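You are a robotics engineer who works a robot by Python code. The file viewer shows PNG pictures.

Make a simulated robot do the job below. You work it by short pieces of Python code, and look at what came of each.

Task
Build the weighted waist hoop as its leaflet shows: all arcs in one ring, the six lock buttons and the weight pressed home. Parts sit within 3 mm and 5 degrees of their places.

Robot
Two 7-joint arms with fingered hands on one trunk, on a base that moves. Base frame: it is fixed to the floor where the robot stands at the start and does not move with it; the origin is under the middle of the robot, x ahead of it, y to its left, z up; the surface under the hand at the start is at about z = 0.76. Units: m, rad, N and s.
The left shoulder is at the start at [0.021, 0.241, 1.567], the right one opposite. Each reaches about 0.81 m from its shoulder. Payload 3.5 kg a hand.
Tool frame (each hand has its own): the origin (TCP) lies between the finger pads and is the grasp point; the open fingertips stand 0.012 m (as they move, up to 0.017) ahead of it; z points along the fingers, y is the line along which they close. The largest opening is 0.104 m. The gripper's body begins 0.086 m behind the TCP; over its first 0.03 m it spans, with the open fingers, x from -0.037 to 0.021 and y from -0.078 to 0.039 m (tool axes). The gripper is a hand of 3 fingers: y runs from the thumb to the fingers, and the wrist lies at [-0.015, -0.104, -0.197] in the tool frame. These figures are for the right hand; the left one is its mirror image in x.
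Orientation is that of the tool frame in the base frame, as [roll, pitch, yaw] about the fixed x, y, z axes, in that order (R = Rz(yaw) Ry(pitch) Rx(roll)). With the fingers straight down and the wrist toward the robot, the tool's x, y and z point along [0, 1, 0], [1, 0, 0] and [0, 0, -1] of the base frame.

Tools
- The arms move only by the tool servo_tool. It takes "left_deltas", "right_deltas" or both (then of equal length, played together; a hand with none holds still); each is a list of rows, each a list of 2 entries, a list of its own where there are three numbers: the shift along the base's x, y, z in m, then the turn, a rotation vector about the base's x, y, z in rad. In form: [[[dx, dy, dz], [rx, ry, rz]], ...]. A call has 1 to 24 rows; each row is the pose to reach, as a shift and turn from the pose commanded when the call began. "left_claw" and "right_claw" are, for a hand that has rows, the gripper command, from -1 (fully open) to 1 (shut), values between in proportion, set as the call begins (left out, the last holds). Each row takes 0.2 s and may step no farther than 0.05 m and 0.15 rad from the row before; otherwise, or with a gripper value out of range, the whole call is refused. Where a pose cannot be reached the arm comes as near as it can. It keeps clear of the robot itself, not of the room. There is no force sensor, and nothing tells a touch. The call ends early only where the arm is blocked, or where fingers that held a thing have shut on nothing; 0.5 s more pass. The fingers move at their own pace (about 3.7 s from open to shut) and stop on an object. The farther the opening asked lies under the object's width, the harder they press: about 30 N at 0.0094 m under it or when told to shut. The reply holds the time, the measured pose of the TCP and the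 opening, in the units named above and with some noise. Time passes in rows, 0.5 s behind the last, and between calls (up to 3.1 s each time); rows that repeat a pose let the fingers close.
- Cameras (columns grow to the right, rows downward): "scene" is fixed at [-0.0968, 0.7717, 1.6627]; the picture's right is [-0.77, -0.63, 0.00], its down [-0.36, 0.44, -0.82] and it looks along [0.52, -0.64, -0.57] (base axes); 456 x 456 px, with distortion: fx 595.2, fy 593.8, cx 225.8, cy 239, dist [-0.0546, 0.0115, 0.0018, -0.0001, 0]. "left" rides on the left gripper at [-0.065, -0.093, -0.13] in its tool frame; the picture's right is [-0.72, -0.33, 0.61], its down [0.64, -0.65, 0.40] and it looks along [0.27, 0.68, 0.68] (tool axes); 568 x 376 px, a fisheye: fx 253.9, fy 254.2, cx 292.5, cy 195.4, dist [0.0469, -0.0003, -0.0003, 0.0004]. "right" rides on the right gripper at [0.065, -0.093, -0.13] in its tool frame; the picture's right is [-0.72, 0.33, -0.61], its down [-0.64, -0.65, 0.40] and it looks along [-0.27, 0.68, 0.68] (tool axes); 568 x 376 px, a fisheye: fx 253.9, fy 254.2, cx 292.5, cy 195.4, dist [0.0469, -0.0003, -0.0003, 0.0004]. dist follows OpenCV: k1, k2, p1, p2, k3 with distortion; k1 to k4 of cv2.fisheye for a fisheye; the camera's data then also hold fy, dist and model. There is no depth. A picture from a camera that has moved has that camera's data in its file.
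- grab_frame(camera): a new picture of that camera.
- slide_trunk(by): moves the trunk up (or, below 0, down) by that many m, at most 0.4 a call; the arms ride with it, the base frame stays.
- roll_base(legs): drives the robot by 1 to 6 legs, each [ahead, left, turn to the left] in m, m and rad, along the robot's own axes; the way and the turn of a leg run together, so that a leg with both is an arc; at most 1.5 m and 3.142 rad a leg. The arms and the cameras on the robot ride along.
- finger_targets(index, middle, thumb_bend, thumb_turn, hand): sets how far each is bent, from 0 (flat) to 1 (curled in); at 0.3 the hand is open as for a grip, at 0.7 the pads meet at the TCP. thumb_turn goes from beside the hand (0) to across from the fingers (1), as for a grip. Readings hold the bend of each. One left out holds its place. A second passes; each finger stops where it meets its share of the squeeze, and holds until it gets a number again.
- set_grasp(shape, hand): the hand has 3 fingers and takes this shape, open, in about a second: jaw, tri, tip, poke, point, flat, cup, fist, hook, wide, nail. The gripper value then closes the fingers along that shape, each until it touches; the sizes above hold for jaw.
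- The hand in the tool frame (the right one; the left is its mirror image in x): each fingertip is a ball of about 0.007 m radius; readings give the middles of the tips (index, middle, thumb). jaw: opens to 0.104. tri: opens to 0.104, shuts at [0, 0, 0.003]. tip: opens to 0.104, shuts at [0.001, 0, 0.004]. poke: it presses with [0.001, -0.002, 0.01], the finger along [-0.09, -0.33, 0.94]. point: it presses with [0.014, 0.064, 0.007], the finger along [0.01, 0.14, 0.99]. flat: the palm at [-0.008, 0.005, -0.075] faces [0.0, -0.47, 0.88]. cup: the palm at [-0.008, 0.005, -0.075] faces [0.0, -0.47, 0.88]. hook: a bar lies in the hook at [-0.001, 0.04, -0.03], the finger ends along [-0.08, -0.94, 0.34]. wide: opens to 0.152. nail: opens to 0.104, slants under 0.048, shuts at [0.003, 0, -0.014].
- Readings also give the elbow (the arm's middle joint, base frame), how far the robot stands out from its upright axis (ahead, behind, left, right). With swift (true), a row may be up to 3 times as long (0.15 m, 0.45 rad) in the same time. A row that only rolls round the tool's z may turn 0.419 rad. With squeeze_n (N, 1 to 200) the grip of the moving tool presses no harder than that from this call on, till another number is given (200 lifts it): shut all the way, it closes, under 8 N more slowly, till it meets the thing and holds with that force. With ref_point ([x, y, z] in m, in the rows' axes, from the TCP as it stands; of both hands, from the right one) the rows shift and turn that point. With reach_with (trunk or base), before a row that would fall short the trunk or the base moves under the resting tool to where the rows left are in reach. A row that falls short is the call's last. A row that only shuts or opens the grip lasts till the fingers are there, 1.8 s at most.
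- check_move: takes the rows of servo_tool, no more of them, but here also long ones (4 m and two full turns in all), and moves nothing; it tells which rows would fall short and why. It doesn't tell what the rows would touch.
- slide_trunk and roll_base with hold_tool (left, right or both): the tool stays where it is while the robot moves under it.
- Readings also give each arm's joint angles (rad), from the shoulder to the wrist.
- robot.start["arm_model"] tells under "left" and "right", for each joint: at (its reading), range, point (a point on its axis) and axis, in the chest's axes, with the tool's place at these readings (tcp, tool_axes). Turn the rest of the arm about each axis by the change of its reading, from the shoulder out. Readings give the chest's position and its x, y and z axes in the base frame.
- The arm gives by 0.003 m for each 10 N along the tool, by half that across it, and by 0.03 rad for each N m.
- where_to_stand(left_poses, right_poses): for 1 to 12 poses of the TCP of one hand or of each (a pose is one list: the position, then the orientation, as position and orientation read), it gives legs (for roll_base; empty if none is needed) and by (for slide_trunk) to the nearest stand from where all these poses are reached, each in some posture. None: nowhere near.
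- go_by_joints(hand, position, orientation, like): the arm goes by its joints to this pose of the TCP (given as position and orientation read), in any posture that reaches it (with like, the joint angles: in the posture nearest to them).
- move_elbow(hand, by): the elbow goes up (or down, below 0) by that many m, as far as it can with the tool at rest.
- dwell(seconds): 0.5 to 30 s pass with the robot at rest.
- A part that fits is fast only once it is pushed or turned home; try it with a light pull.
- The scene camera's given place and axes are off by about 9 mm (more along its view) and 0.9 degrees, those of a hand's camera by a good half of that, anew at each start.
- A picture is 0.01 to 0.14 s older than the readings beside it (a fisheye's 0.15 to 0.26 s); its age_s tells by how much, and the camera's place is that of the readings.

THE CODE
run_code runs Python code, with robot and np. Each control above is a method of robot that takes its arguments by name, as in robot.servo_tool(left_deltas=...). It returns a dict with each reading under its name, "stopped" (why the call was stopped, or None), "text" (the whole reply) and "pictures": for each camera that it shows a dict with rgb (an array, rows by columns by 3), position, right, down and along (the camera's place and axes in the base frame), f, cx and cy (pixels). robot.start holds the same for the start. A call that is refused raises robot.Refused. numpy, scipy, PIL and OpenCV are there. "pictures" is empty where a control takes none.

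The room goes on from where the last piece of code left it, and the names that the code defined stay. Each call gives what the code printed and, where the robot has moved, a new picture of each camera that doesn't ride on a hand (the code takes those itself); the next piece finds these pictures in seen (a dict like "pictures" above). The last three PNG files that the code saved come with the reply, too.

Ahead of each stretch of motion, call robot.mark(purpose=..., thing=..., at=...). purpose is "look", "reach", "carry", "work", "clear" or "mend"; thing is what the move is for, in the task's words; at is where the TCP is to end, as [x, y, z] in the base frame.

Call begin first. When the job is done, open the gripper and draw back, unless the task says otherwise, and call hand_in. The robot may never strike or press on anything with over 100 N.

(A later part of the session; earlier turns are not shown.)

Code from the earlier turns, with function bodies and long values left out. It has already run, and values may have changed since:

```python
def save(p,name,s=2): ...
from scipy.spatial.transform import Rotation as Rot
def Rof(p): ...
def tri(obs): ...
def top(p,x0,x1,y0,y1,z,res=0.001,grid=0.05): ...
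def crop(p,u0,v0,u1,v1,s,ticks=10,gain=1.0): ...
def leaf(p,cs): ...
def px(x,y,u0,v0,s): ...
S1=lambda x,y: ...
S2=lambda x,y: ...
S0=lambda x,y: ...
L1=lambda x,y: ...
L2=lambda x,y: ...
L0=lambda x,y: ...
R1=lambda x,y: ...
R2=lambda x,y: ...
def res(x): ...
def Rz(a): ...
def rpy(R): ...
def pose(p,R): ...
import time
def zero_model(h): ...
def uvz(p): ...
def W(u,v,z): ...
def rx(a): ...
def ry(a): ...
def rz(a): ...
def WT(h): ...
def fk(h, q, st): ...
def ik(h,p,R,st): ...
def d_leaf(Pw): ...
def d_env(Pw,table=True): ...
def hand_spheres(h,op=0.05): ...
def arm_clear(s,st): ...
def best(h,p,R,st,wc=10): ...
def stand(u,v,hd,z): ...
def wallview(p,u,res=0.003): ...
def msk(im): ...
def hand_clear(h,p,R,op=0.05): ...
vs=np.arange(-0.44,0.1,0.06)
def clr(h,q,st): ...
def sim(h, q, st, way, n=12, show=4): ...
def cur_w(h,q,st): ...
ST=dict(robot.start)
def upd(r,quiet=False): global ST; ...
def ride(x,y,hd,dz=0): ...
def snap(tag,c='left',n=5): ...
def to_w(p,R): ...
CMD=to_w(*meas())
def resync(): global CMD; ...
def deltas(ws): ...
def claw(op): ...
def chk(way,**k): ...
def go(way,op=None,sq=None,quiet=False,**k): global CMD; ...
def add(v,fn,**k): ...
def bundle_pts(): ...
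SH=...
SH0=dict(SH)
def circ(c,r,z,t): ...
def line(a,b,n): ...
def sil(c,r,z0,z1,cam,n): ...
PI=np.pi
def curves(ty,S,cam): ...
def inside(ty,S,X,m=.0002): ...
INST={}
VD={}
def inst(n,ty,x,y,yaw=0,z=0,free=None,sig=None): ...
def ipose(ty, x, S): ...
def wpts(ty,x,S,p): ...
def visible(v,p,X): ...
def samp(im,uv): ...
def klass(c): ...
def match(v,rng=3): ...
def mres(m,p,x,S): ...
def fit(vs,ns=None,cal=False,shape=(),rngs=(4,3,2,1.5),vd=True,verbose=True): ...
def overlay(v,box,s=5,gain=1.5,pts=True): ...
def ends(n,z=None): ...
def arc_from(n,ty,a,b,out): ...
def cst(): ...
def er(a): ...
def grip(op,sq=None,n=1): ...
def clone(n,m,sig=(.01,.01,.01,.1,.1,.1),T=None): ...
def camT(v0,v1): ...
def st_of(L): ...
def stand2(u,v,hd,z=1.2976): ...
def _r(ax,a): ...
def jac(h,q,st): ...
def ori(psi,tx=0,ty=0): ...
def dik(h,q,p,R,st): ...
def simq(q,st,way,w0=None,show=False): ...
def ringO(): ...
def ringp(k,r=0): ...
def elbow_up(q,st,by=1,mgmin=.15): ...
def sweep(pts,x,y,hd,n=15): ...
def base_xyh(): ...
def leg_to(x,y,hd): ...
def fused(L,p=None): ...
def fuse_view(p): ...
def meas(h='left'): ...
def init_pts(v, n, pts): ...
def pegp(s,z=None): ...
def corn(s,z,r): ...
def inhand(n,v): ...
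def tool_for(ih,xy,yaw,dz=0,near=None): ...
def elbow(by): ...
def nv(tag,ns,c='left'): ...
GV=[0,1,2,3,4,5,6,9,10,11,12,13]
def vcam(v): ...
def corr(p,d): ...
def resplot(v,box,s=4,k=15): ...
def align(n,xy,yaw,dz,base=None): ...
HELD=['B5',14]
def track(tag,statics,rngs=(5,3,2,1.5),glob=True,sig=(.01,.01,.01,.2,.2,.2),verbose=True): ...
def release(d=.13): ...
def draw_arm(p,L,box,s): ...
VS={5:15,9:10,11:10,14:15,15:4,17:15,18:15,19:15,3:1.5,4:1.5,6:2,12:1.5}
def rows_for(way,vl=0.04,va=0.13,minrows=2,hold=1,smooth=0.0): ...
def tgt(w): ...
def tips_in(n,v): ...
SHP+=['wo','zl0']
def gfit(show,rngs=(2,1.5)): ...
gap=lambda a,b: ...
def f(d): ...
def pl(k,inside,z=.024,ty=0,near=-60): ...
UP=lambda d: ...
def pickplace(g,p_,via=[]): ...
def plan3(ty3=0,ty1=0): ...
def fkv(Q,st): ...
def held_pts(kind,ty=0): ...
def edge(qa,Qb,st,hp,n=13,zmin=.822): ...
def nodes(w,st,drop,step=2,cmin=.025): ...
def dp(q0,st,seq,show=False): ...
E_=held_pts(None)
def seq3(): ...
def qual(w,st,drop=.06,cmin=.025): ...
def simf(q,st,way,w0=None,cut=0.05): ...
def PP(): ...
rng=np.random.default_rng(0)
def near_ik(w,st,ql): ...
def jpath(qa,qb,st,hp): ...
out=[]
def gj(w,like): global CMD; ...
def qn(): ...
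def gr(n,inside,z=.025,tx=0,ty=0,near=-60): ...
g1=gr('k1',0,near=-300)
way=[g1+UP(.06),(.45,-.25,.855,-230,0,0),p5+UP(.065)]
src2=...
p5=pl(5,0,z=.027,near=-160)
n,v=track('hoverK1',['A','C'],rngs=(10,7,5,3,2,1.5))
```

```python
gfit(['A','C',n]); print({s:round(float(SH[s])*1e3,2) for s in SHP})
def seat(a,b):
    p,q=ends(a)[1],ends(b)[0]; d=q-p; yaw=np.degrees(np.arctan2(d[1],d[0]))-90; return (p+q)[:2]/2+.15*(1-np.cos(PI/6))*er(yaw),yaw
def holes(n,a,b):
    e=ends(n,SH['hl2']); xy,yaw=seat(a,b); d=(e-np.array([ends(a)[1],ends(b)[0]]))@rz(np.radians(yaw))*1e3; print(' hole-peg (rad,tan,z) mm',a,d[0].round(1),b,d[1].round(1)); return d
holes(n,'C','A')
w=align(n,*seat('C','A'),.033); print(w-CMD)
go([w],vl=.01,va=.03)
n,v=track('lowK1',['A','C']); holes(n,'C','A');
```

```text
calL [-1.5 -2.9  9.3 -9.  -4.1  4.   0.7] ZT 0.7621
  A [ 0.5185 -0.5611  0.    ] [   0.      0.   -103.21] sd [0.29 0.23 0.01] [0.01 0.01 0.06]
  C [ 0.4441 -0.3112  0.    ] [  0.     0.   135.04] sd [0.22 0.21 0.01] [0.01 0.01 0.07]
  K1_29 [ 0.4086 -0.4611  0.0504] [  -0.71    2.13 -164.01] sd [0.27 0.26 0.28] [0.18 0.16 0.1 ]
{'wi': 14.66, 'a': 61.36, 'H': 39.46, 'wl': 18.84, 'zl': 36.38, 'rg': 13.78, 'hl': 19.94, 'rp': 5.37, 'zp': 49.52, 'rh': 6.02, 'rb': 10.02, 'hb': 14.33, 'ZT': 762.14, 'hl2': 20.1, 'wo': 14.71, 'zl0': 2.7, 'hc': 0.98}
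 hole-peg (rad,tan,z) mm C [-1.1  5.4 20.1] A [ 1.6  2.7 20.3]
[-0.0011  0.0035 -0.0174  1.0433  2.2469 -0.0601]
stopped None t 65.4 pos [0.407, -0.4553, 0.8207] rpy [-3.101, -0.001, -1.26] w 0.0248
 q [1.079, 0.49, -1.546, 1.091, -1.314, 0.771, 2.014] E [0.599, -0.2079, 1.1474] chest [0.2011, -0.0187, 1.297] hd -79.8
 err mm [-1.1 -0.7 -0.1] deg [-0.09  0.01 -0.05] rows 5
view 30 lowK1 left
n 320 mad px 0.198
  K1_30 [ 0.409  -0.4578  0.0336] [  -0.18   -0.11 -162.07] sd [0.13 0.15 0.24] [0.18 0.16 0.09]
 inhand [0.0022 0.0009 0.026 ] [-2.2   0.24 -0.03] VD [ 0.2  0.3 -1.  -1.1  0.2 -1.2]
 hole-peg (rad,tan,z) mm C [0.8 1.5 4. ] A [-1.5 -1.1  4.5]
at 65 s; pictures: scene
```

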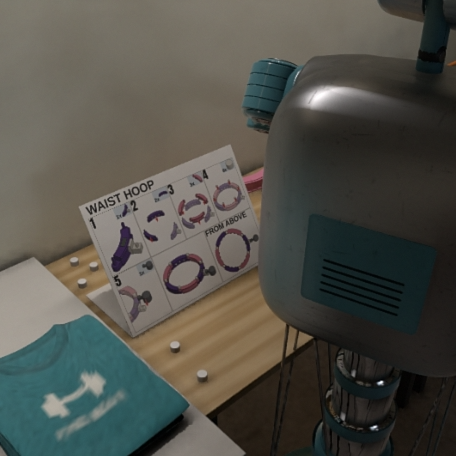

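```python
w=align(n,*seat('C','A'),.0315); print(w-CMD)
go([w,w+UP(-.011)],vl=.003,va=.008)
clone('A','A2',sig=(1,1,1e-5,1e-4,1e-4,10)); clone('C','C2s',sig=(1,1,1e-5,1e-4,1e-4,10))
n,v=track('inK1',['A2','C2s'],verbose=False); fit([v],ns=[n,'A2','C2s'],rngs=(4,2,1.5)); holes(n,'C2s','A2'); print(gap('C2s','A2'))
save(overlay(v,(190,140,500,376),3.5),'a.png',1)
```

```text
[-0.0004  0.0004 -0.0021 -0.8944 -0.0493 -0.2055]
stopped None t 67.2 pos [0.4057, -0.4568, 0.8085] rpy [-3.103, 0.001, -1.277] w 0.0249
 q [1.052, 0.461, -1.531, 1.026, -1.293, 0.78, 1.943] E [0.5887, -0.2087, 1.1406] chest [0.2011, -0.0186, 1.297] hd -79.8
 err mm [-0.5 -1.   0. ] deg [-0.23 -0.05 -0.09] rows 9
view 31 inK1 left
 inhand [0.0035 0.0007 0.0258] [-2.01  3.34 -0.22] VD [ 0.1  0.1 -0.5 -0.4 -0.1 -0.9]
n 304 mad px 0.190
  K1_31 [ 0.4084 -0.4594  0.0211] [  -3.12   -1.15 -162.96] sd [0.44 0.43 0.33] [0.19 0.17 0.09]
  A2 [ 0.5173 -0.5615  0.    ] [   0.      0.   -103.67] sd [0.52 0.74 0.01] [0.01 0.01 0.43]
  C2s [ 0.4428 -0.3123  0.    ] [  0.     0.   135.85] sd [0.45 0.43 0.01] [0.01 0.01 0.12]
 hole-peg (rad,tan,z) mm C2s [ -0.2   0.7 -12.6] A2 [-0.1 -0.3 -4. ]
0.15075042713346753
at 67 s; pictures: scene, a.png
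```

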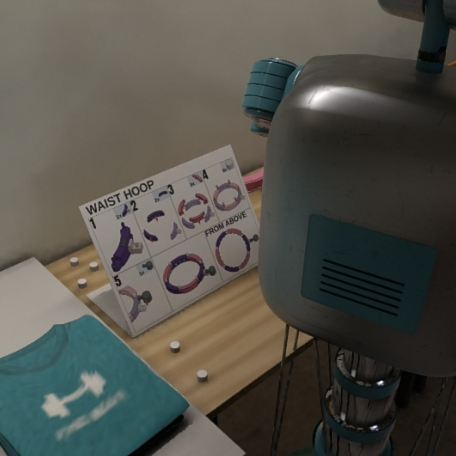

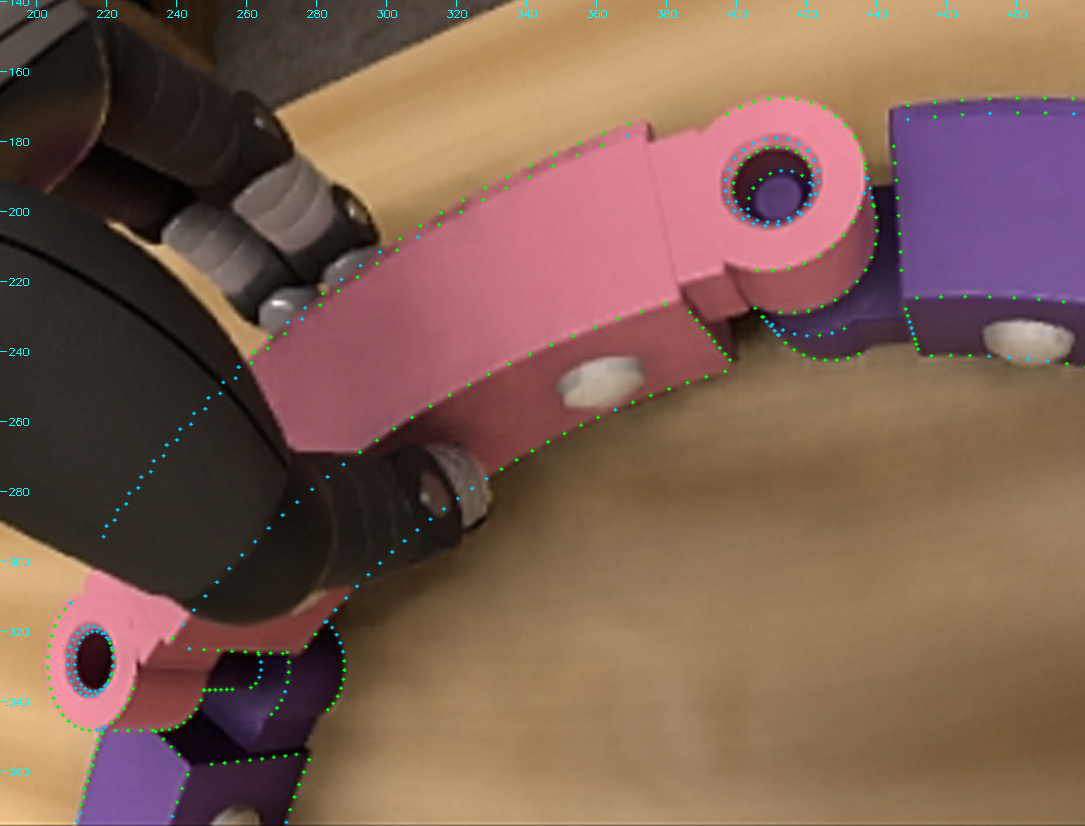

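```python
GV.remove(v)
robot.mark(purpose='work',thing='pink arc down onto its pegs',at=[float(CMD[0]),float(CMD[1]),.788])
w=align(n,*seat('C2s','A2'),.014); print(w-CMD)
go([w,w+UP(-.0145)],vl=.004,va=.025)
n,v=track('downK1',['A2','C2s'],verbose=False,glob=False,rngs=(8,5,3,2)); fit([v],ns=[n,'A2','C2s'],rngs=(4,2,1.5)); holes(n,'C2s','A2'); print(gap('C2s','A2'))
save(overlay(v,(170,140,500,376),3,gain=1.5),'a.png',1)
```

```text
[-0.0001 -0.0001 -0.0069 -0.005  -0.1863 -3.3158]
stopped None t 69.1 pos [0.4069, -0.455, 0.7886] rpy [-3.106, 0.063, -1.277] w 0.0251
 q [1.018, 0.358, -1.487, 0.805, -1.213, 0.869, 1.808] E [0.5627, -0.2168, 1.1266] chest [0.201, -0.0184, 1.2967] hd -79.8
 err mm [-0.4 -0.2  1. ] deg [ 0.07 -0.05 -0.13] rows 9
view 32 downK1 left
 inhand [0.0033 0.0007 0.0257] [-2.08  3.41 -0.68] VD [-0.2 -0.1 -0.2  0.6 -0.2  1.6]
n 284 mad px 0.176
  K1_32 [ 0.4077 -0.457   0.0003] [   0.19    0.06 -162.55] sd [0.45 0.44 0.29] [0.25 0.2  0.1 ]
  A2 [ 0.5172 -0.5611  0.    ] [   0.      0.   -104.71] sd [0.49 0.68 0.01] [0.01 0.01 0.37]
  C2s [ 0.443  -0.3124  0.    ] [  0.     0.   135.58] sd [0.44 0.42 0.01] [0.01 0.01 0.11]
 hole-peg (rad,tan,z) mm C2s [  0.3  -0.7 -28.8] A2 [  0.3  -0.1 -29.3]
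0.14946481737816147
at 69 s; pictures: scene, a.png
```

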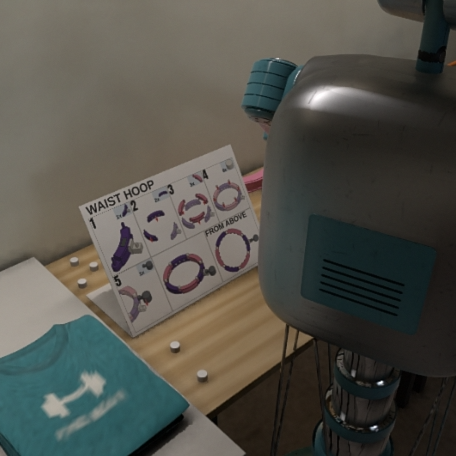

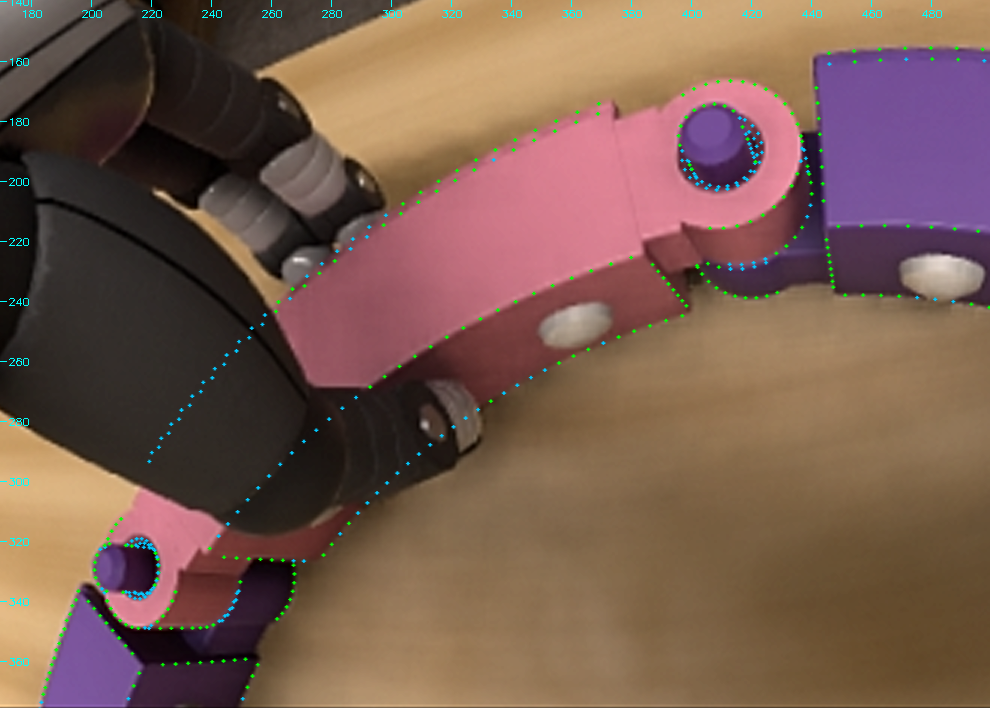

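```python
go([CMD+UP(-.0015)],minrows=1,hold=0,quiet=True); print(ST['left_fingertips'])
robot.mark(purpose='clear',thing='pink arc',at=[float(CMD[0]),float(CMD[1]),.86])
grip(.056)
FL=(1,1,1e-5,1e-4,1e-4,10)
def settle(n,m): clone(n,m,sig=FL); INST[m]['x'][2:5]=0; INST[m]['x0'][2:5]=0
settle(n,'P5'); settle('A2','A3'); settle('C2s','C3')
v1=nv('relK1',['P5','A3','C3']); GV.append(v1); fit([v1],ns=['P5','A3','C3'],rngs=(5,3,2,1.5))
go([CMD+UP(.07)],vl=.035,quiet=True)
v2=nv('upK1',['P5','A3','C3']); GV.append(v2); VS[v2]=2
fit([v1,v2],ns=['P5','A3','C3'],rngs=(4,2,1.5)); print(gap('A3','B'),gap('B','C3'),gap('C3','A3'))
save(overlay(v2,(170,140,568,376),2.5),'a.png',1)
```

```text
err mm [-0.3 -0.7  2.8] deg [-0.03  0.02 -0.08] rows 1
[[-0.0054, 0.0187, 0.0041], [0.0096, 0.0195, 0.0046], [-0.0021, -0.0223, 0.003]]
stopped None t 71.0 pos [0.4067, -0.4534, 0.7861] rpy [-3.105, 0.065, -1.277] w 0.0553
 q [1.012, 0.353, -1.484, 0.792, -1.21, 0.869, 1.796] E [0.5599, -0.2165, 1.1255] chest [0.2011, -0.0188, 1.2966] hd -79.8
 tips [[-0.0076, 0.0349, 0.004], [0.0108, 0.0348, 0.0038], [0.0005, -0.0369, 0.0032]] [0.48, 0.48, 0.49, 1.0]
view 33 relK1 left
n 278 mad px 0.159
  P5 [ 0.4069 -0.4569  0.    ] [   0.     0.  -162.5] sd [0.42 0.42 0.01] [0.01 0.01 0.07]
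  A3 [ 0.5165 -0.5605  0.    ] [   0.      0.   -104.47] sd [0.49 0.59 0.01] [0.01 0.01 0.36]
  C3 [ 0.4424 -0.3121  0.    ] [  0.     0.   135.57] sd [0.43 0.42 0.01] [0.01 0.01 0.1 ]
 err mm [ 0.6  0.  -0.6] deg [ 0.07 -0.07 -0.12] rows 5
view 34 upK1 left
n 555 mad px 0.153
  P5 [ 0.4071 -0.457   0.    ] [   0.      0.   -162.47] sd [0.38 0.38 0.01] [0.01 0.01 0.06]
  A3 [ 0.5166 -0.5606  0.    ] [   0.      0.   -104.48] sd [0.43 0.5  0.01] [0.01 0.01 0.29]
  C3 [ 0.4425 -0.3122  0.    ] [  0.     0.   135.51] sd [0.38 0.38 0.01] [0.01 0.01 0.08]
0.15257737677093225 0.14989616007413242 0.14946018756053772
at 72 s; pictures: scene, a.png
```

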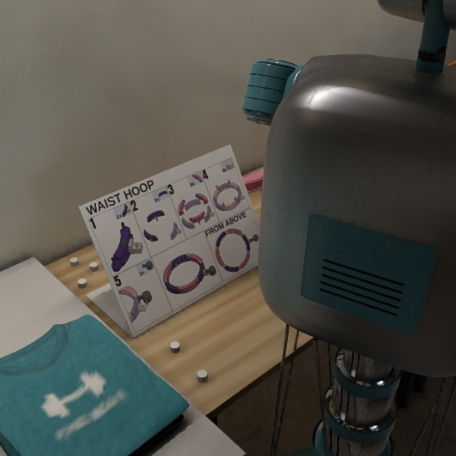

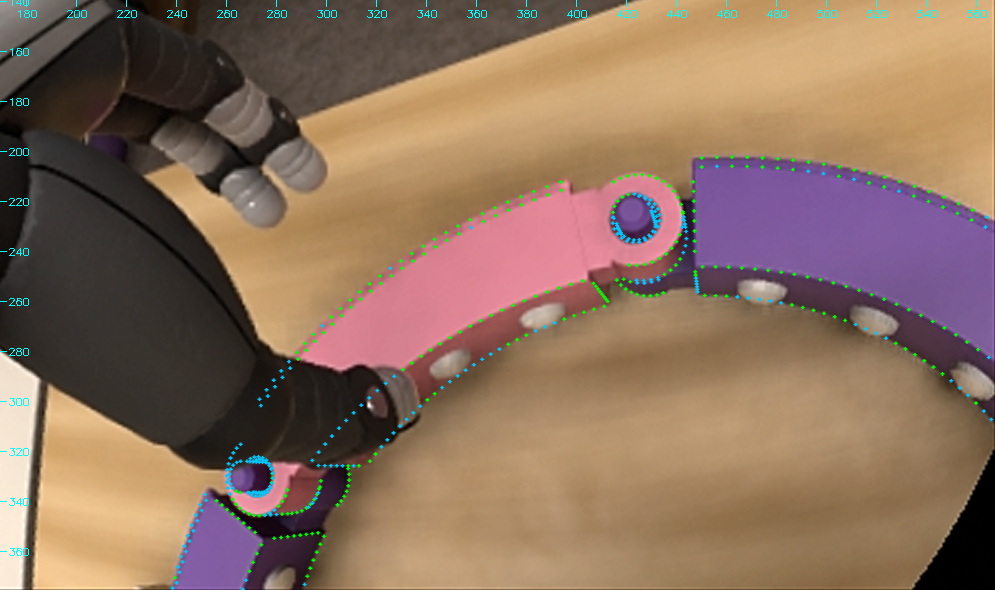

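```python
RING=['A3','B','C3']
def pegs(): return np.concatenate([ends(n) for n in RING])[:,:2]
def ringfit(show=True):
    Pg=pegs(); O=Pg.mean(0); a=np.degrees(np.arctan2(*(Pg-O).T[::-1]))-(np.arange(6)*60-30); a=(a+103+180)%360-180-103; a0=a.mean()
    if show:
        print('O',O,'a',round(a0,2),'radial',((np.linalg.norm(Pg-O,axis=1)-.15)*1e3).round(1),'tang',(np.radians(a-a0)*150).round(1),'gaps',(np.linalg.norm(Pg-np.roll(Pg,-1,0),axis=1)[1::2]*1e3).round(1))
        x=INST[RING[0]]['x']; aA=np.degrees(x[5]); OA=x[:2]-.15*er(aA); print('   off in frame of A',np.round([np.linalg.norm(Pg[i]-OA-.15*er(aA-30+60*i))*1e3 for i in range(6)],1))
    return O,a0
ringfit()
def ringO(): return ringfit(False)
q0=qn(); res_=[]
def seq2(): return [((.72,-.6,.86,-80,0,0),0,E_),(gr('k3',1)+UP(.06),.06,E_),((.74,-.52,.865,-80,0,0),0,held_pts('in')),((.7,-.52,.865,-150,0,0),0,held_pts('in')),(pl(1,1)+UP(.07),.07,held_pts('in')),
   ((.72,-.48,.865,-120,0,0),0,E_),((*W(.8,-.3,.87),-8,8,20),0,E_),(gr('k2',1,ty=20,tx=8)+UP(.07),.07,E_),((*W(.78,-.3,.87),-50,0,20),0,held_pts('in',20)),(pl(3,1,ty=20)+UP(.07),.07,held_pts('in',20))]
for hd in (-65,-80):
    for vb in (-.26,-.3,-.34):
        c,_=dp(q0,stand2(.195,vb,hd),seq2()); res_.append((round(c,1),hd,vb))
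print(sorted(res_)); b=sorted(res_)[0]; _,QP=dp(q0,stand2(.195,b[2],b[1]),seq2(),True)
```

```text
O [ 0.5519 -0.4146] a -103.37 radial [-1.   1.4  0.2  1.6 -2.   1.6] tang [-0.7 -0.9  1.1  0.1  0.1  0.3] gaps [152.6 149.9 149.5]
   off in frame of A [0.  0.  4.8 5.2 5.  5. ]
[(np.float64(40.0), -65, -0.34), (np.float64(40.1), -80, -0.34), (np.float64(40.5), -80, -0.3), (np.float64(41.7), -80, -0.26), (np.float64(42.0), -65, -0.3), (1004.0, -65, -0.26)]
[  0.72  -0.6    0.86 -80.     0.     0.  ] [ 0.13  0.9  -0.22  1.55  1.02 -0.82 -0.19] cl,z,L,tilt [ 0.082  0.843  0.578 42.68 ] 0.0
[ 0.83 -0.48  0.85 -8.08  0.    0.  ] [ 0.1   0.33  0.5   1.58 -0.04 -1.2   0.54] cl,z,L,tilt [0.049 0.835 0.198 3.101] 0.0
[  0.74  -0.52   0.86 -80.     0.     0.  ] [-0.13  0.7   0.31  1.63  1.03 -1.05 -0.54] cl,z,L,tilt [0.05  0.823 0.099 3.085] 0.0
[   0.7    -0.52    0.86 -150.      0.      0.  ] [ 0.29  0.86 -0.12  1.21  1.51 -1.56 -1.72] cl,z,L,tilt [0.078 0.822 0.055 5.67 ] 0.0
[   0.66   -0.52    0.86 -223.37    0.      0.  ] [ 0.82  0.88 -1.04  1.16  1.52 -1.8  -2.57] cl,z,L,tilt [0.078 0.826 0.061 3.092] 2.5
[   0.72   -0.48    0.86 -120.      0.      0.  ] [-0.09  0.84  0.26  1.43  1.47 -1.32 -1.34] cl,z,L,tilt [0.054 0.825 0.126 3.87 ] 0.0
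[ 0.75 -0.41  0.87 -8.    8.   20.  ] [ 0.18 -0.01  0.7   1.86 -0.51 -1.51  0.11] cl,z,L,tilt [ 0.054  0.823  0.126 21.482] 0.0
[ 0.88 -0.28  0.86 -8.11  8.   20.  ] [ 0.05  0.45  0.86  1.43 -0.09 -1.3   0.07] cl,z,L,tilt [ 0.023  0.833  0.186 22.839] 0.0
[  0.73  -0.41   0.87 -50.     0.    20.  ] [-0.51  0.46  0.44  2.09  0.19 -1.06  0.12] cl,z,L,tilt [ 0.023  0.83   0.21  24.556] 0.0
[   0.59   -0.27    0.86 -103.37    0.     20.  ] [-0.86 -0.05  0.96  2.1  -1.76  1.16  1.34] cl,z,L,tilt [ 0.041  0.832  0.464 61.653] 0.8
at 72 s; pictures: none, as the robot has not moved
```

```python
g3=gr('k3',1); p1=pl(1,1,z=.026,near=-200); g2=gr('k2',1,ty=20,tx=5); p3=pl(3,1,z=.026,ty=20)
Wk2=[(*W(.8,-.3,.87),-8,5,20),g2+UP(.06),g2,g2+UP(.075),(*W(.8,-.3,.87),-40,0,20),p3+UP(.07),p3,p3+UP(.06)]
out2=[]; t0=time.time()
for vb in (-.26,-.3):
    s2=stand2(.195,vb,-80); Qn,cn=nodes(g3+UP(.06),s2,.06,step=1); k=(Qn[:,5]<0)&(Qn[:,0]<1.5)&(Qn[:,2]<1); Qn=Qn[k]
    for i in range(700):
        qi=Qn[rng.integers(len(Qn))]
        v2=np.array([rng.uniform(.62,.8),rng.uniform(-.58,-.45),.865,rng.uniform(-160,-50),0,0]); v3=np.array([rng.uniform(.6,.8),rng.uniform(-.58,-.4),.86,rng.uniform(-160,-40),0,0])
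        r=simf(qi,s2,[g3,g3+UP(.075),v2,p1+UP(.07),p1,p1+UP(.06)],w0=g3+UP(.06),cut=.1)
        if r[1]<0: continue
        r2=simf(r[0],s2,[v3]+Wk2,w0=p1+UP(.06),cut=.1)
        if r2[1]>0: out2.append((min(r[1],r2[1],.3)*5+min(r[2],r2[2],.04)*40-max(r[3],r2[3])*2,vb,qi,v2,v3,r,r2))
out2.sort(key=lambda o:-o[0]); print(len(out2),time.time()-t0)
for o in out2[:6]: print(o[1],o[2].round(2),o[3][[0,1,3]].round(2),o[4][[0,1,3]].round(2),np.round(o[5][1:4],3),np.round(o[6][1:4],3),o[5][0].round(2))
o=out2[0]; jpath(q0,o[2],stand2(.195,o[1],-80),E_)
```

```text
16 16.544758319854736
-0.26 [ 0.82  1.49 -1.61  1.62  0.52 -0.87  2.11] [   0.67   -0.52 -119.4 ] [  0.79  -0.51 -93.9 ] [0.534 0.097 0.173] [0.233 0.039 0.21 ] [ 1.12  1.09 -1.71  1.16 -1.14  1.46  0.56]
-0.26 [ 1.35  1.47 -2.19  1.62  0.53 -0.84  2.17] [   0.65   -0.52 -151.46] [  0.61  -0.49 -84.64] [0.318 0.106 0.297] [0.273 0.038 0.209] [ 0.93  1.09 -1.4   1.16 -1.28  1.54  0.59]
-0.26 [-0.06  1.44 -0.64  1.62  0.5  -0.92  2.  ] [  0.65  -0.5  -54.94] [   0.74   -0.54 -128.09] [0.375 0.083 0.468] [0.273 0.038 0.268] [ 0.88  1.08 -1.31  1.16 -1.32  1.57  0.6 ]
-0.26 [-0.32  1.36 -0.29  1.62  0.48 -0.97  1.88] [  0.79  -0.52 -53.87] [   0.66   -0.55 -139.14] [0.23  0.059 0.323] [0.242 0.033 0.344] [ 0.57  0.99 -0.75  1.16 -1.61  1.77  0.62]
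-0.26 [ 1.35  1.47 -2.19  1.62  0.53 -0.84  2.17] [  0.63  -0.48 -64.3 ] [  0.63  -0.5  -46.79] [0.267 0.113 0.639] [0.273 0.034 0.21 ] [ 0.69  1.04 -0.99  1.16 -1.48  1.68  0.62]
-0.26 [-0.4   1.07  0.09  1.62  0.37 -1.1   1.55] [  0.66  -0.58 -85.58] [  0.75  -0.56 -74.66] [0.281 0.055 0.545] [0.273 0.034 0.731] [ 0.64  1.02 -0.88  1.16  1.61 -1.71 -2.52]
edge cl,z,L,tilt [[ 0.05   0.829  0.608 24.583]]
[[   0.37   -0.74    0.86 -163.3     2.1    -3.66]
 [   0.39   -0.76    0.86 -143.11  -10.48   -7.88]
 [   0.45   -0.77    0.87 -119.59  -16.57  -14.21]
 [   0.55   -0.76    0.87  -92.67  -15.63  -19.22]
 [   0.66   -0.71    0.86  -63.31   -9.61  -19.23]
 [   0.76   -0.62    0.84  -34.45   -3.08  -12.45]
 [   0.83   -0.48    0.85   -8.08   -0.      0.  ]]
at 72 s; pictures: none, as the robot has not moved
```

```python
q3=o[2]; S2=W(.195,-.265,0)
robot.mark(purpose='reach',thing='pink arc at the wall, right',at=[float(a) for a in g3[:3]])
upd(robot.roll_base(legs=[leg_to(S2[0],S2[1],-80)])); resync()
v=nv('base3',['A3','P5']); GV.append(v); VS[v]=2
fit([33,34,v],ns=['P5','A3','C3'],rngs=(5,3,1.5)); print(VD[v]*1e3)
save(overlay(v,(200,0,568,376),2.2),'a.png',1)
jpath(qn(),near_ik(g3+UP(.075),cst(),q3),cst(),E_)
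qa=near_ik(g3+UP(.085),cst(),q3)
for ql in ([1.12,1.09,-1.71,1.16,-1.14,1.46,.56],[1.4,1.1,-2.2,1.2,-.9,1.25,.45]): jpath(qa,near_ik(p1+UP(.085),cst(),ql),cst(),held_pts('in'))
```

```text
stopped None t 74.4 pos [0.3634, -0.7527, 0.855] rpy [-3.107, 0.065, -1.283] w 0.0558
 q [1.138, 0.51, -1.534, 1.122, -1.274, 0.88, 2.049] E [0.5608, -0.5118, 1.1628] chest [0.159, -0.3148, 1.2974] hd -80.1
view 35 base3 left
n 560 mad px 0.156
  P5 [ 0.4071 -0.457   0.    ] [   0.      0.   -162.47] sd [0.38 0.38 0.01] [0.01 0.01 0.06]
  A3 [ 0.5167 -0.5606  0.    ] [   0.      0.   -104.47] sd [0.43 0.5  0.01] [0.01 0.01 0.28]
  C3 [ 0.4425 -0.3122  0.    ] [  0.     0.   135.52] sd [0.38 0.38 0.01] [0.01 0.01 0.08]
[0. 0. 0. 0. 0. 0.]
edge cl,z,L,tilt [[ 0.05   0.842  0.616 24.578]]
[[   0.36   -0.75    0.86 -163.47    2.13   -3.63]
 [   0.39   -0.77    0.87 -143.28  -10.6    -7.62]
 [   0.46   -0.78    0.88 -119.73  -16.88  -13.8 ]
 [   0.55   -0.77    0.88  -92.82  -16.12  -18.8 ]
 [   0.67   -0.72    0.87  -63.47  -10.18  -18.94]
 [   0.77   -0.62    0.86  -34.53   -3.49  -12.34]
 [   0.83   -0.48    0.86   -8.08   -0.      0.  ]]
edge cl,z,L,tilt [[ 0.039  0.813  0.409 15.742]]
[[   0.83   -0.48    0.87   -8.08   -0.      0.  ]
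 [   0.81   -0.55    0.87  -40.07   -4.95   -4.95]
 [   0.75   -0.6     0.87  -75.12  -11.34   -2.38]
 [   0.68   -0.62    0.87 -111.71  -13.82    5.26]
 [   0.62   -0.6     0.85 -150.16   -9.84   12.17]
 [   0.61   -0.56    0.85  170.78   -2.24   11.29]
 [   0.66   -0.52    0.87  136.63   -0.     -0.  ]]
edge cl,z,L,tilt [[ 0.05   0.794  0.427 12.859]]
[[   0.83   -0.48    0.87   -8.08   -0.      0.  ]
 [   0.8    -0.53    0.86  -38.28   -2.13   -3.77]
 [   0.74   -0.58    0.84  -72.6    -6.71   -3.28]
 [   0.66   -0.61    0.83 -109.79  -10.51    1.89]
 [   0.6    -0.6     0.83 -148.9    -9.34    8.87]
 [   0.59   -0.56    0.83  171.31   -2.96   10.04]
 [   0.66   -0.52    0.87  136.63   -0.     -0.  ]]
at 74 s; pictures: scene, a.png
```

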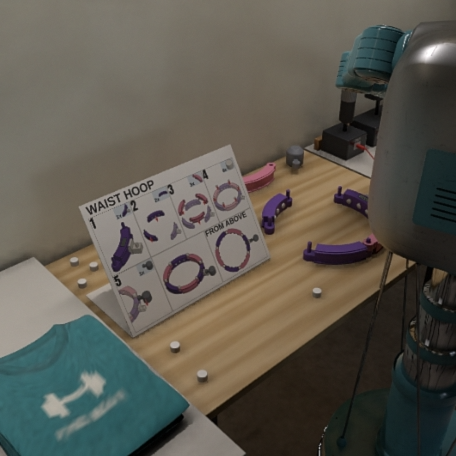

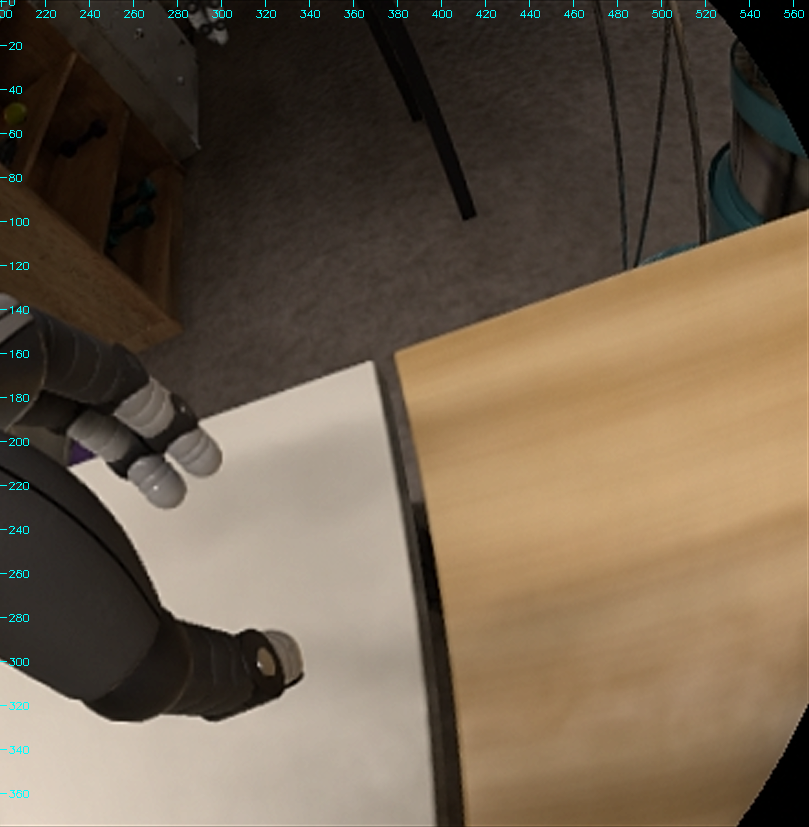

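```python
GV.remove(35)
X,r=tri([(vcam(13),L0(372,78)),(vcam(4),px(505,82,0,0,1.5)),(vcam(0),S0(874,218))]); print('mic top',X,uvz(X))
gj(g3+UP(.075),near_ik(g3+UP(.075),cst(),q3))
v=nv('hoverK3',['k3','k2']); GV.append(v); VS[v]=3; vW=v
fit([v],ns=[],rngs=(5,3,1.5)); print(VD[v]*1e3)
save(overlay(v,(0,0,568,376),1.7),'b.png',1)
go([tgt(g3)],op=.06,vl=.03,hold=0)
grip(0,20)
v=nv('gripK3',['K3']); clone('k3','K3',sig=(.01,.01,.01,.3,.3,.3)); HELD[:]=['K3',v]
fit([v],ns=['K3'],rngs=(8,5,3,1.5)); print(tips_in('K3',v))
```

```text
mic top [ 0.7544 -0.8488  0.9836] [ 0.8652 -0.7356  0.9836]
stopped None t 77.2 pos [0.8252, -0.4788, 0.8623] rpy [3.141, 0.0, 1.431] w 0.0558
 q [0.815, 1.546, -1.595, 1.674, 0.536, -0.874, 2.093] E [0.7024, -0.2629, 1.2714] chest [0.1591, -0.3147, 1.2978] hd -80.1
 err [-0.4  0.3  0.4] [-0.01  0.01  0.07]
view 36 hoverK3 left
n 255 mad px 0.177
[-0.9354  0.7971  1.491   0.1961  1.7643 -0.1215]
stopped None t 78.7 pos [0.8271, -0.4805, 0.7862] rpy [3.141, 0.0, 1.429] w 0.0588
 q [0.707, 1.339, -1.628, 1.415, 0.438, -0.763, 2.232] E [0.6909, -0.302, 1.2166] chest [0.1591, -0.3146, 1.2978] hd -80.1
 err mm [ 0.7 -1.3  0.3] deg [-0.07 -0.05  0.03] rows 5
stopped None t 80.7 pos [0.8271, -0.4806, 0.7866] rpy [3.139, 0.0, 1.429] w 0.0279
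 q [0.707, 1.34, -1.628, 1.417, 0.436, -0.763, 2.234] E [0.6928, -0.3011, 1.2177] chest [0.159, -0.3146, 1.2978] hd -80.1
 tips [[-0.0066, 0.0206, 0.0043], [0.0116, 0.0197, 0.004], [-0.0002, -0.0206, 0.0021]] [0.6, 0.6, 0.59, 1.0]
view 37 gripK3 left
n 101 mad px 0.218
  K3 [ 0.8295 -0.4797 -0.002 ] [ -0.84  -0.14 171.27] sd [0.7  0.52 0.84] [0.74 0.22 0.64]
[[-18.1346   8.5624  22.8296]
 [-16.9589  -9.6208  23.3657]
 [ 22.8711   2.6606  25.2248]]
at 81 s; pictures: scene, b.png
```

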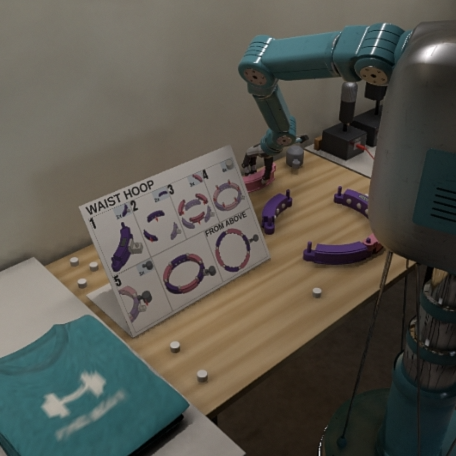

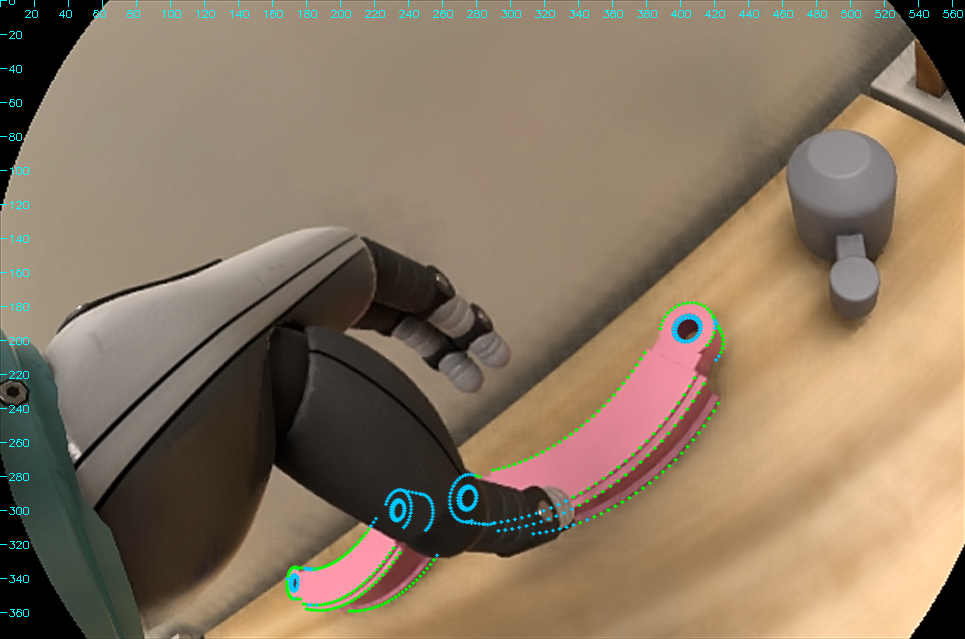

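```python
robot.mark(purpose='carry',thing='pink arc onto the pegs at the far right gap',at=[float(a) for a in p1[:3]])
wl=np.array([.81,-.485,.885,-15,0,0])
go([CMD+UP(.04),wl],vl=.035,smooth=.7)
n,v=track('liftK3',['k2'],rngs=(10,7,5,3,2,1.5),glob=False)
save(overlay(v,(240,120,420,300),5),'a.png',1)
wh=p1+UP(.09); Qn,cn=nodes(wh,cst(),.09,step=1); k=(Qn[:,5]>0)&(Qn[:,0]<1.6)&(Qn[:,2]<0); c,inf=edge(qn(),Qn[k],cst(),held_pts('in'),n=25)
for a,b,d in list(zip(Qn[k],inf,cn[k]))[::2]: print(a.round(2),b.round(3),round(d,1))
```

```text
stopped None t 82.3 pos [0.8113, -0.4852, 0.8839] rpy [3.137, 0.001, 1.312] w 0.0264
 q [0.784, 1.613, -1.536, 1.785, 0.49, -0.866, 2.028] E [0.701, -0.252, 1.2822] chest [0.1592, -0.3146, 1.2978] hd -80.1
 err mm [ 1.6 -0.4 -0.5] deg [-0.1  -0.35  0.14] rows 6
view 38 liftK3 left
n 223 mad px 0.141
  K3_38 [ 0.813  -0.4841  0.095 ] [ -0.99   1.22 163.52] sd [0.56 0.47 0.8 ] [0.64 0.25 0.55]
 inhand [0.0018 0.0014 0.0273] [   2.03    1.96 -178.35] VD [ 0.1  0.2 -0.2 -0.5 -0.  -0.2]
[ 0.45  1.   -0.51  1.28 -1.67  1.89  0.67] [ 0.059  0.845  0.538 23.894] 3.1
[ 0.54  1.07 -0.7   1.28 -1.56  1.8   0.68] [ 0.057  0.844  0.502 21.588] 2.4
[ 0.67  1.12 -0.93  1.28 -1.45  1.71  0.67] [ 0.055  0.843  0.468 19.427] 1.6
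[ 0.83  1.16 -1.2   1.28 -1.34  1.63  0.66] [ 0.055  0.841  0.437 17.442] 0.9
[ 1.03  1.18 -1.5   1.28 -1.23  1.55  0.63] [ 0.055  0.837  0.411 15.633] 0.7
[ 1.24  1.17 -1.8   1.28 -1.12  1.47  0.6 ] [ 0.057  0.832  0.392 13.95 ] 0.8
[ 1.43  1.14 -2.09  1.28 -1.    1.39  0.56] [ 0.061  0.826  0.38  12.355] 0.9
[ 1.58  1.09 -2.34  1.28 -0.88  1.32  0.51] [ 0.064  0.817  0.374 10.894] 2.3
at 82 s; pictures: scene, a.png
```

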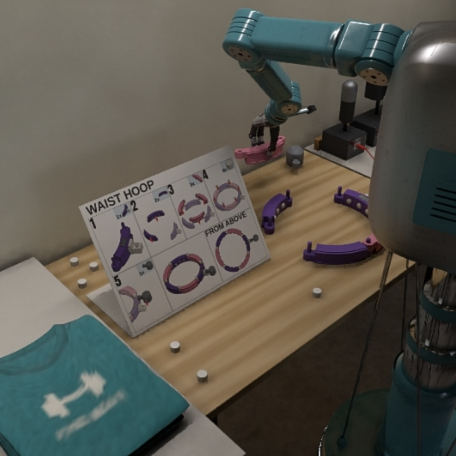

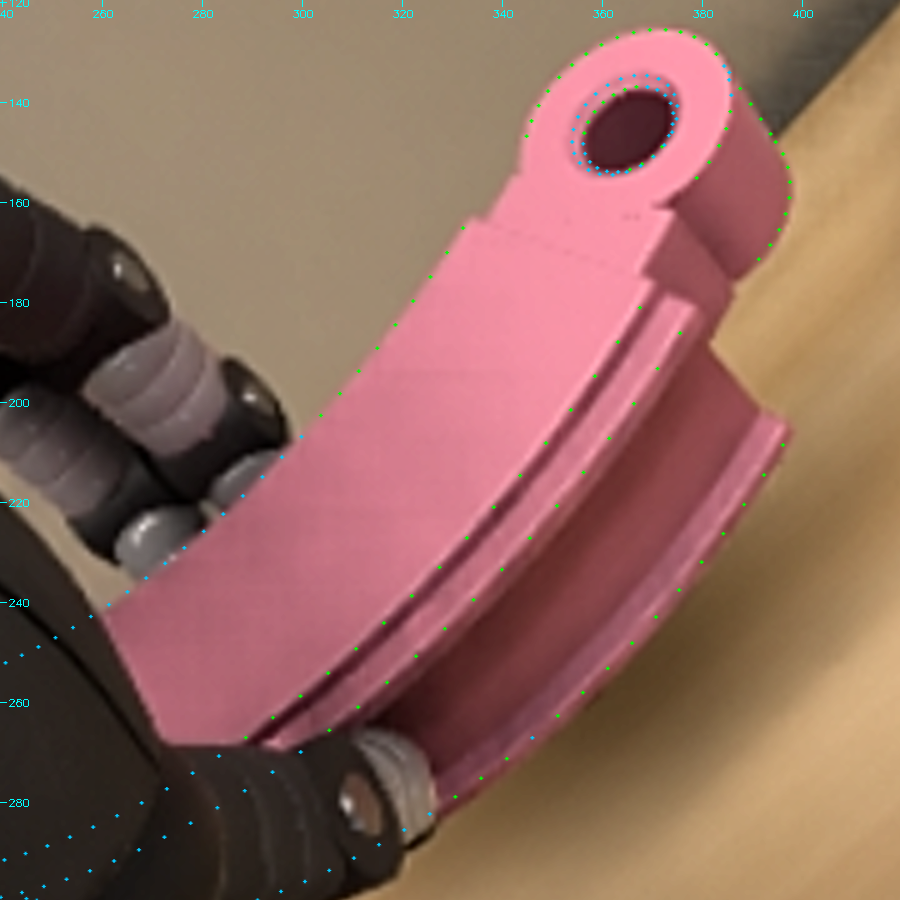

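```python
gj(wh,[.93,1.17,-1.35,1.28,-1.28,1.59,.65])
n,v=track('hoverK3',['A3','B'],rngs=(10,7,5,3,2,1.5)); VS[v]=3
vs=nv('hoverK3s',[n,'A3','B','C3','b1','b2','b3'],'scene')
save(overlay(v,(170,100,568,376),2.5),'a.png',1); save(overlay(vs,(250,130,390,280),6),'b.png',1)
```

```text
Traceback (most recent call last):
  File "code73", line 2, in <module>
    gj(wh,[.93,1.17,-1.35,1.28,-1.28,1.59,.65])
    ~~^^^^^^^^^^^^^^^^^^^^^^^^^^^^^^^^^^^^^^^^^
  File "code61", line 4, in gj
    w=np.array(w,float); r=upd(robot.go_by_joints(hand='left',position=[float(a) for a in w[:3]],orientation=[float(a) for a in rpy(ori(*w[3:]))],like=[float(a) for a in like])); CMD=w.copy()
                               ~~~~~~~~~~~~~~~~~~^^^^^^^^^^^^^^^^^^^^^^^^^^^^^^^^^^^^^^^^^^^^^^^^^^^^^^^^^^^^^^^^^^^^^^^^^^^^^^^^^^^^^^^^^^^^^^^^^^^^^^^^^^^^^^^^^^^^^^^^^^^^^^^
Refused: it found no way there; nothing moved
at 82 s; pictures: scene
```

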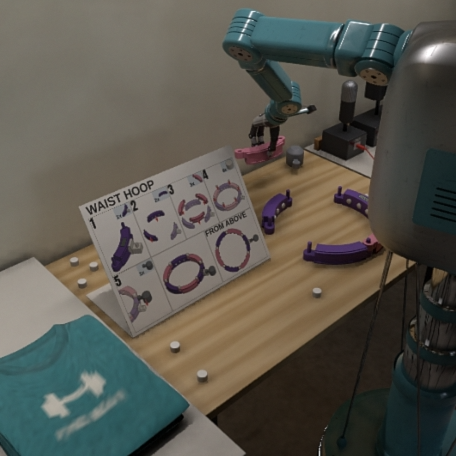

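```python
st=cst(); out=[]
for x in (.6,.63,.66,.69):
  for y in (-.54,-.5,-.46,-.42):
    for ps in (-80,-100,-120):
        v2=(x,y,.87,ps,0,0); r=simf(qn(),st,[v2,p1+UP(.07),p1],w0=CMD.copy(),cut=.1)
        if r[1]>0: out.append((r[3],v2,np.round(r[1:3],3),r[0].round(2)))
for o in sorted(out,key=lambda o:o[0])[:8]: print(o)
print(len(out)); v2=(.66,-.5,.87,-100,0,0)
simq(qn(),st,[v2,p1+UP(.07),p1],w0=CMD.copy(),show=True); chk([v2,p1+UP(.07)]);
```

```text
(np.float64(0.16870813624497472), (0.63, -0.5, 0.87, -120, 0, 0), array([0.558, 0.115]), array([ 1.02,  0.95, -1.76,  0.91, -1.07,  1.37,  0.41]))
(np.float64(0.16870865965096526), (0.66, -0.5, 0.87, -80, 0, 0), array([0.499, 0.104]), array([ 1.01,  0.95, -1.75,  0.91, -1.08,  1.38,  0.41]))
(np.float64(0.17514975937756638), (0.63, -0.5, 0.87, -100, 0, 0), array([0.385, 0.114]), array([ 0.73,  0.93, -1.18,  0.91, -1.43,  1.54,  0.47]))
(np.float64(0.1773016648511555), (0.66, -0.5, 0.87, -120, 0, 0), array([0.469, 0.104]), array([ 1.16,  0.92, -2.08,  0.91, -0.87,  1.29,  0.36]))
(np.float64(0.18652790521327522), (0.66, -0.5, 0.87, -100, 0, 0), array([0.592, 0.104]), array([ 1.07,  0.94, -1.88,  0.91, -1.  ,  1.34,  0.39]))
(np.float64(0.20344835557910412), (0.69, -0.5, 0.87, -100, 0, 0), array([0.343, 0.093]), array([ 1.21,  0.9 , -2.18,  0.91, -0.79,  1.26,  0.33]))
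(np.float64(0.21523922556514818), (0.69, -0.5, 0.87, -120, 0, 0), array([0.342, 0.091]), array([ 1.21,  0.9 , -2.19,  0.91, -0.79,  1.26,  0.33]))
(np.float64(0.23547937465068203), (0.63, -0.5, 0.87, -80, 0, 0), array([0.383, 0.112]), array([ 0.73,  0.93, -1.17,  0.91, -1.43,  1.55,  0.47]))
20
[   0.66   -0.5     0.87 -100.      0.      0.  ] [ 0.8   1.67 -1.69  1.89 -0.48 -0.01  1.75] mg 0.59 arm 0.119 hand 0.098 dq 0.08 [ 0.72 -0.14  1.3 ]
[   0.66   -0.52    0.86 -223.37    0.      0.  ] [ 1.24  1.13 -1.87  1.21 -1.08  1.42  0.55] mg 0.59 arm 0.104 hand 0.132 dq 0.17 [ 0.73 -0.29  1.23]
[   0.66   -0.52    0.79 -223.37    0.      0.  ] [ 1.07  0.94 -1.87  0.91 -1.01  1.34  0.4 ] mg 0.61 arm 0.127 hand 0.160 dq 0.17 [ 0.7  -0.32  1.18]
24 left hand would fall short: row 20, 21, 22, 23, 24 (row 20: joint 6, 7 at its end (1 is at the shoulder); short by 0.002 m and 1.484 rad; another posture of the arm reaches the last pose; with reach_with the robot looks for a place from which the rows are in reach)
left fingertips at the last pose, as now bent (base frame): [[0.651, -0.5, 0.854], [0.639, -0.512, 0.854], [0.676, -0.532, 0.855]]
at 82 s; pictures: scene
```

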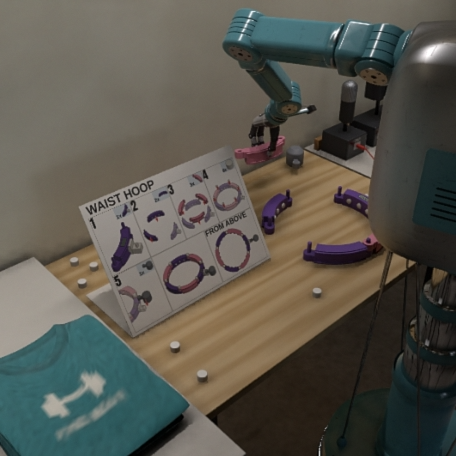

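```python
def deltas(ws):
    R0=ori(*CMD[3:]); out=[]; prev=np.zeros(3)
    for w in ws:
        rv=Rot.from_matrix(ori(*w[3:])@R0.T).as_rotvec(); a=np.linalg.norm(rv)
        if a>1e-6:
            r2=rv*(1-2*np.pi/a)
            if np.linalg.norm(r2-prev)<np.linalg.norm(rv-prev): rv=r2
        prev=rv; out.append([[float(a) for a in w[:3]-CMD[:3]],[float(a) for a in rv]])
    return out
way=[(.655,-.5,.87,-110,0,0),p1+UP(.068)]
t=chk(way,smooth=1)
if 'short' not in t:
    print(len(rows_for(way,va=.145)))
    go(way,va=.145,smooth=1)
    n,v=track('hoverK3',['A3','B'],rngs=(10,7,5,3,2,1.5)); VS[v]=3
    vs=nv('hoverK3s',[n,'A3','B','C3','b1','b2','b3'],'scene')
    save(overlay(v,(170,100,568,376),2.5),'a.png',1); save(overlay(vs,(250,130,390,280),6),'b.png',1)
```

```text
24 every row is in reach
left fingertips at the last pose, as now bent (base frame): [[0.651, -0.5, 0.852], [0.639, -0.512, 0.852], [0.676, -0.532, 0.853]]
28
stopped None t 88.5 pos [0.6613, -0.5182, 0.8554] rpy [-3.141, 0.003, -2.328] w 0.0263
 q [1.236, 1.119, -1.874, 1.206, -1.08, 1.414, 0.553] E [0.6792, -0.3891, 1.2295] chest [0.1602, -0.3149, 1.2963] hd -80.1
 err mm [ 1.  -1.1 -1.1] deg [ 0.04 -0.16 -0.01] rows 28
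view 39 hoverK3 left
n 343 mad px 0.250
  K3_39 [ 0.6584 -0.5179  0.0654] [  0.25  -1.72 -42.05] sd [0.32 0.5  0.76] [0.61 0.46 0.65]
 inhand [0.0018 0.0023 0.0286] [ -1.85  -1.64 178.77] VD [-0.  -1.  -0.1 -0.2 -0.8 -1.4]
view 40 hoverK3s scene
at 89 s; pictures: scene, a.png, b.png
```

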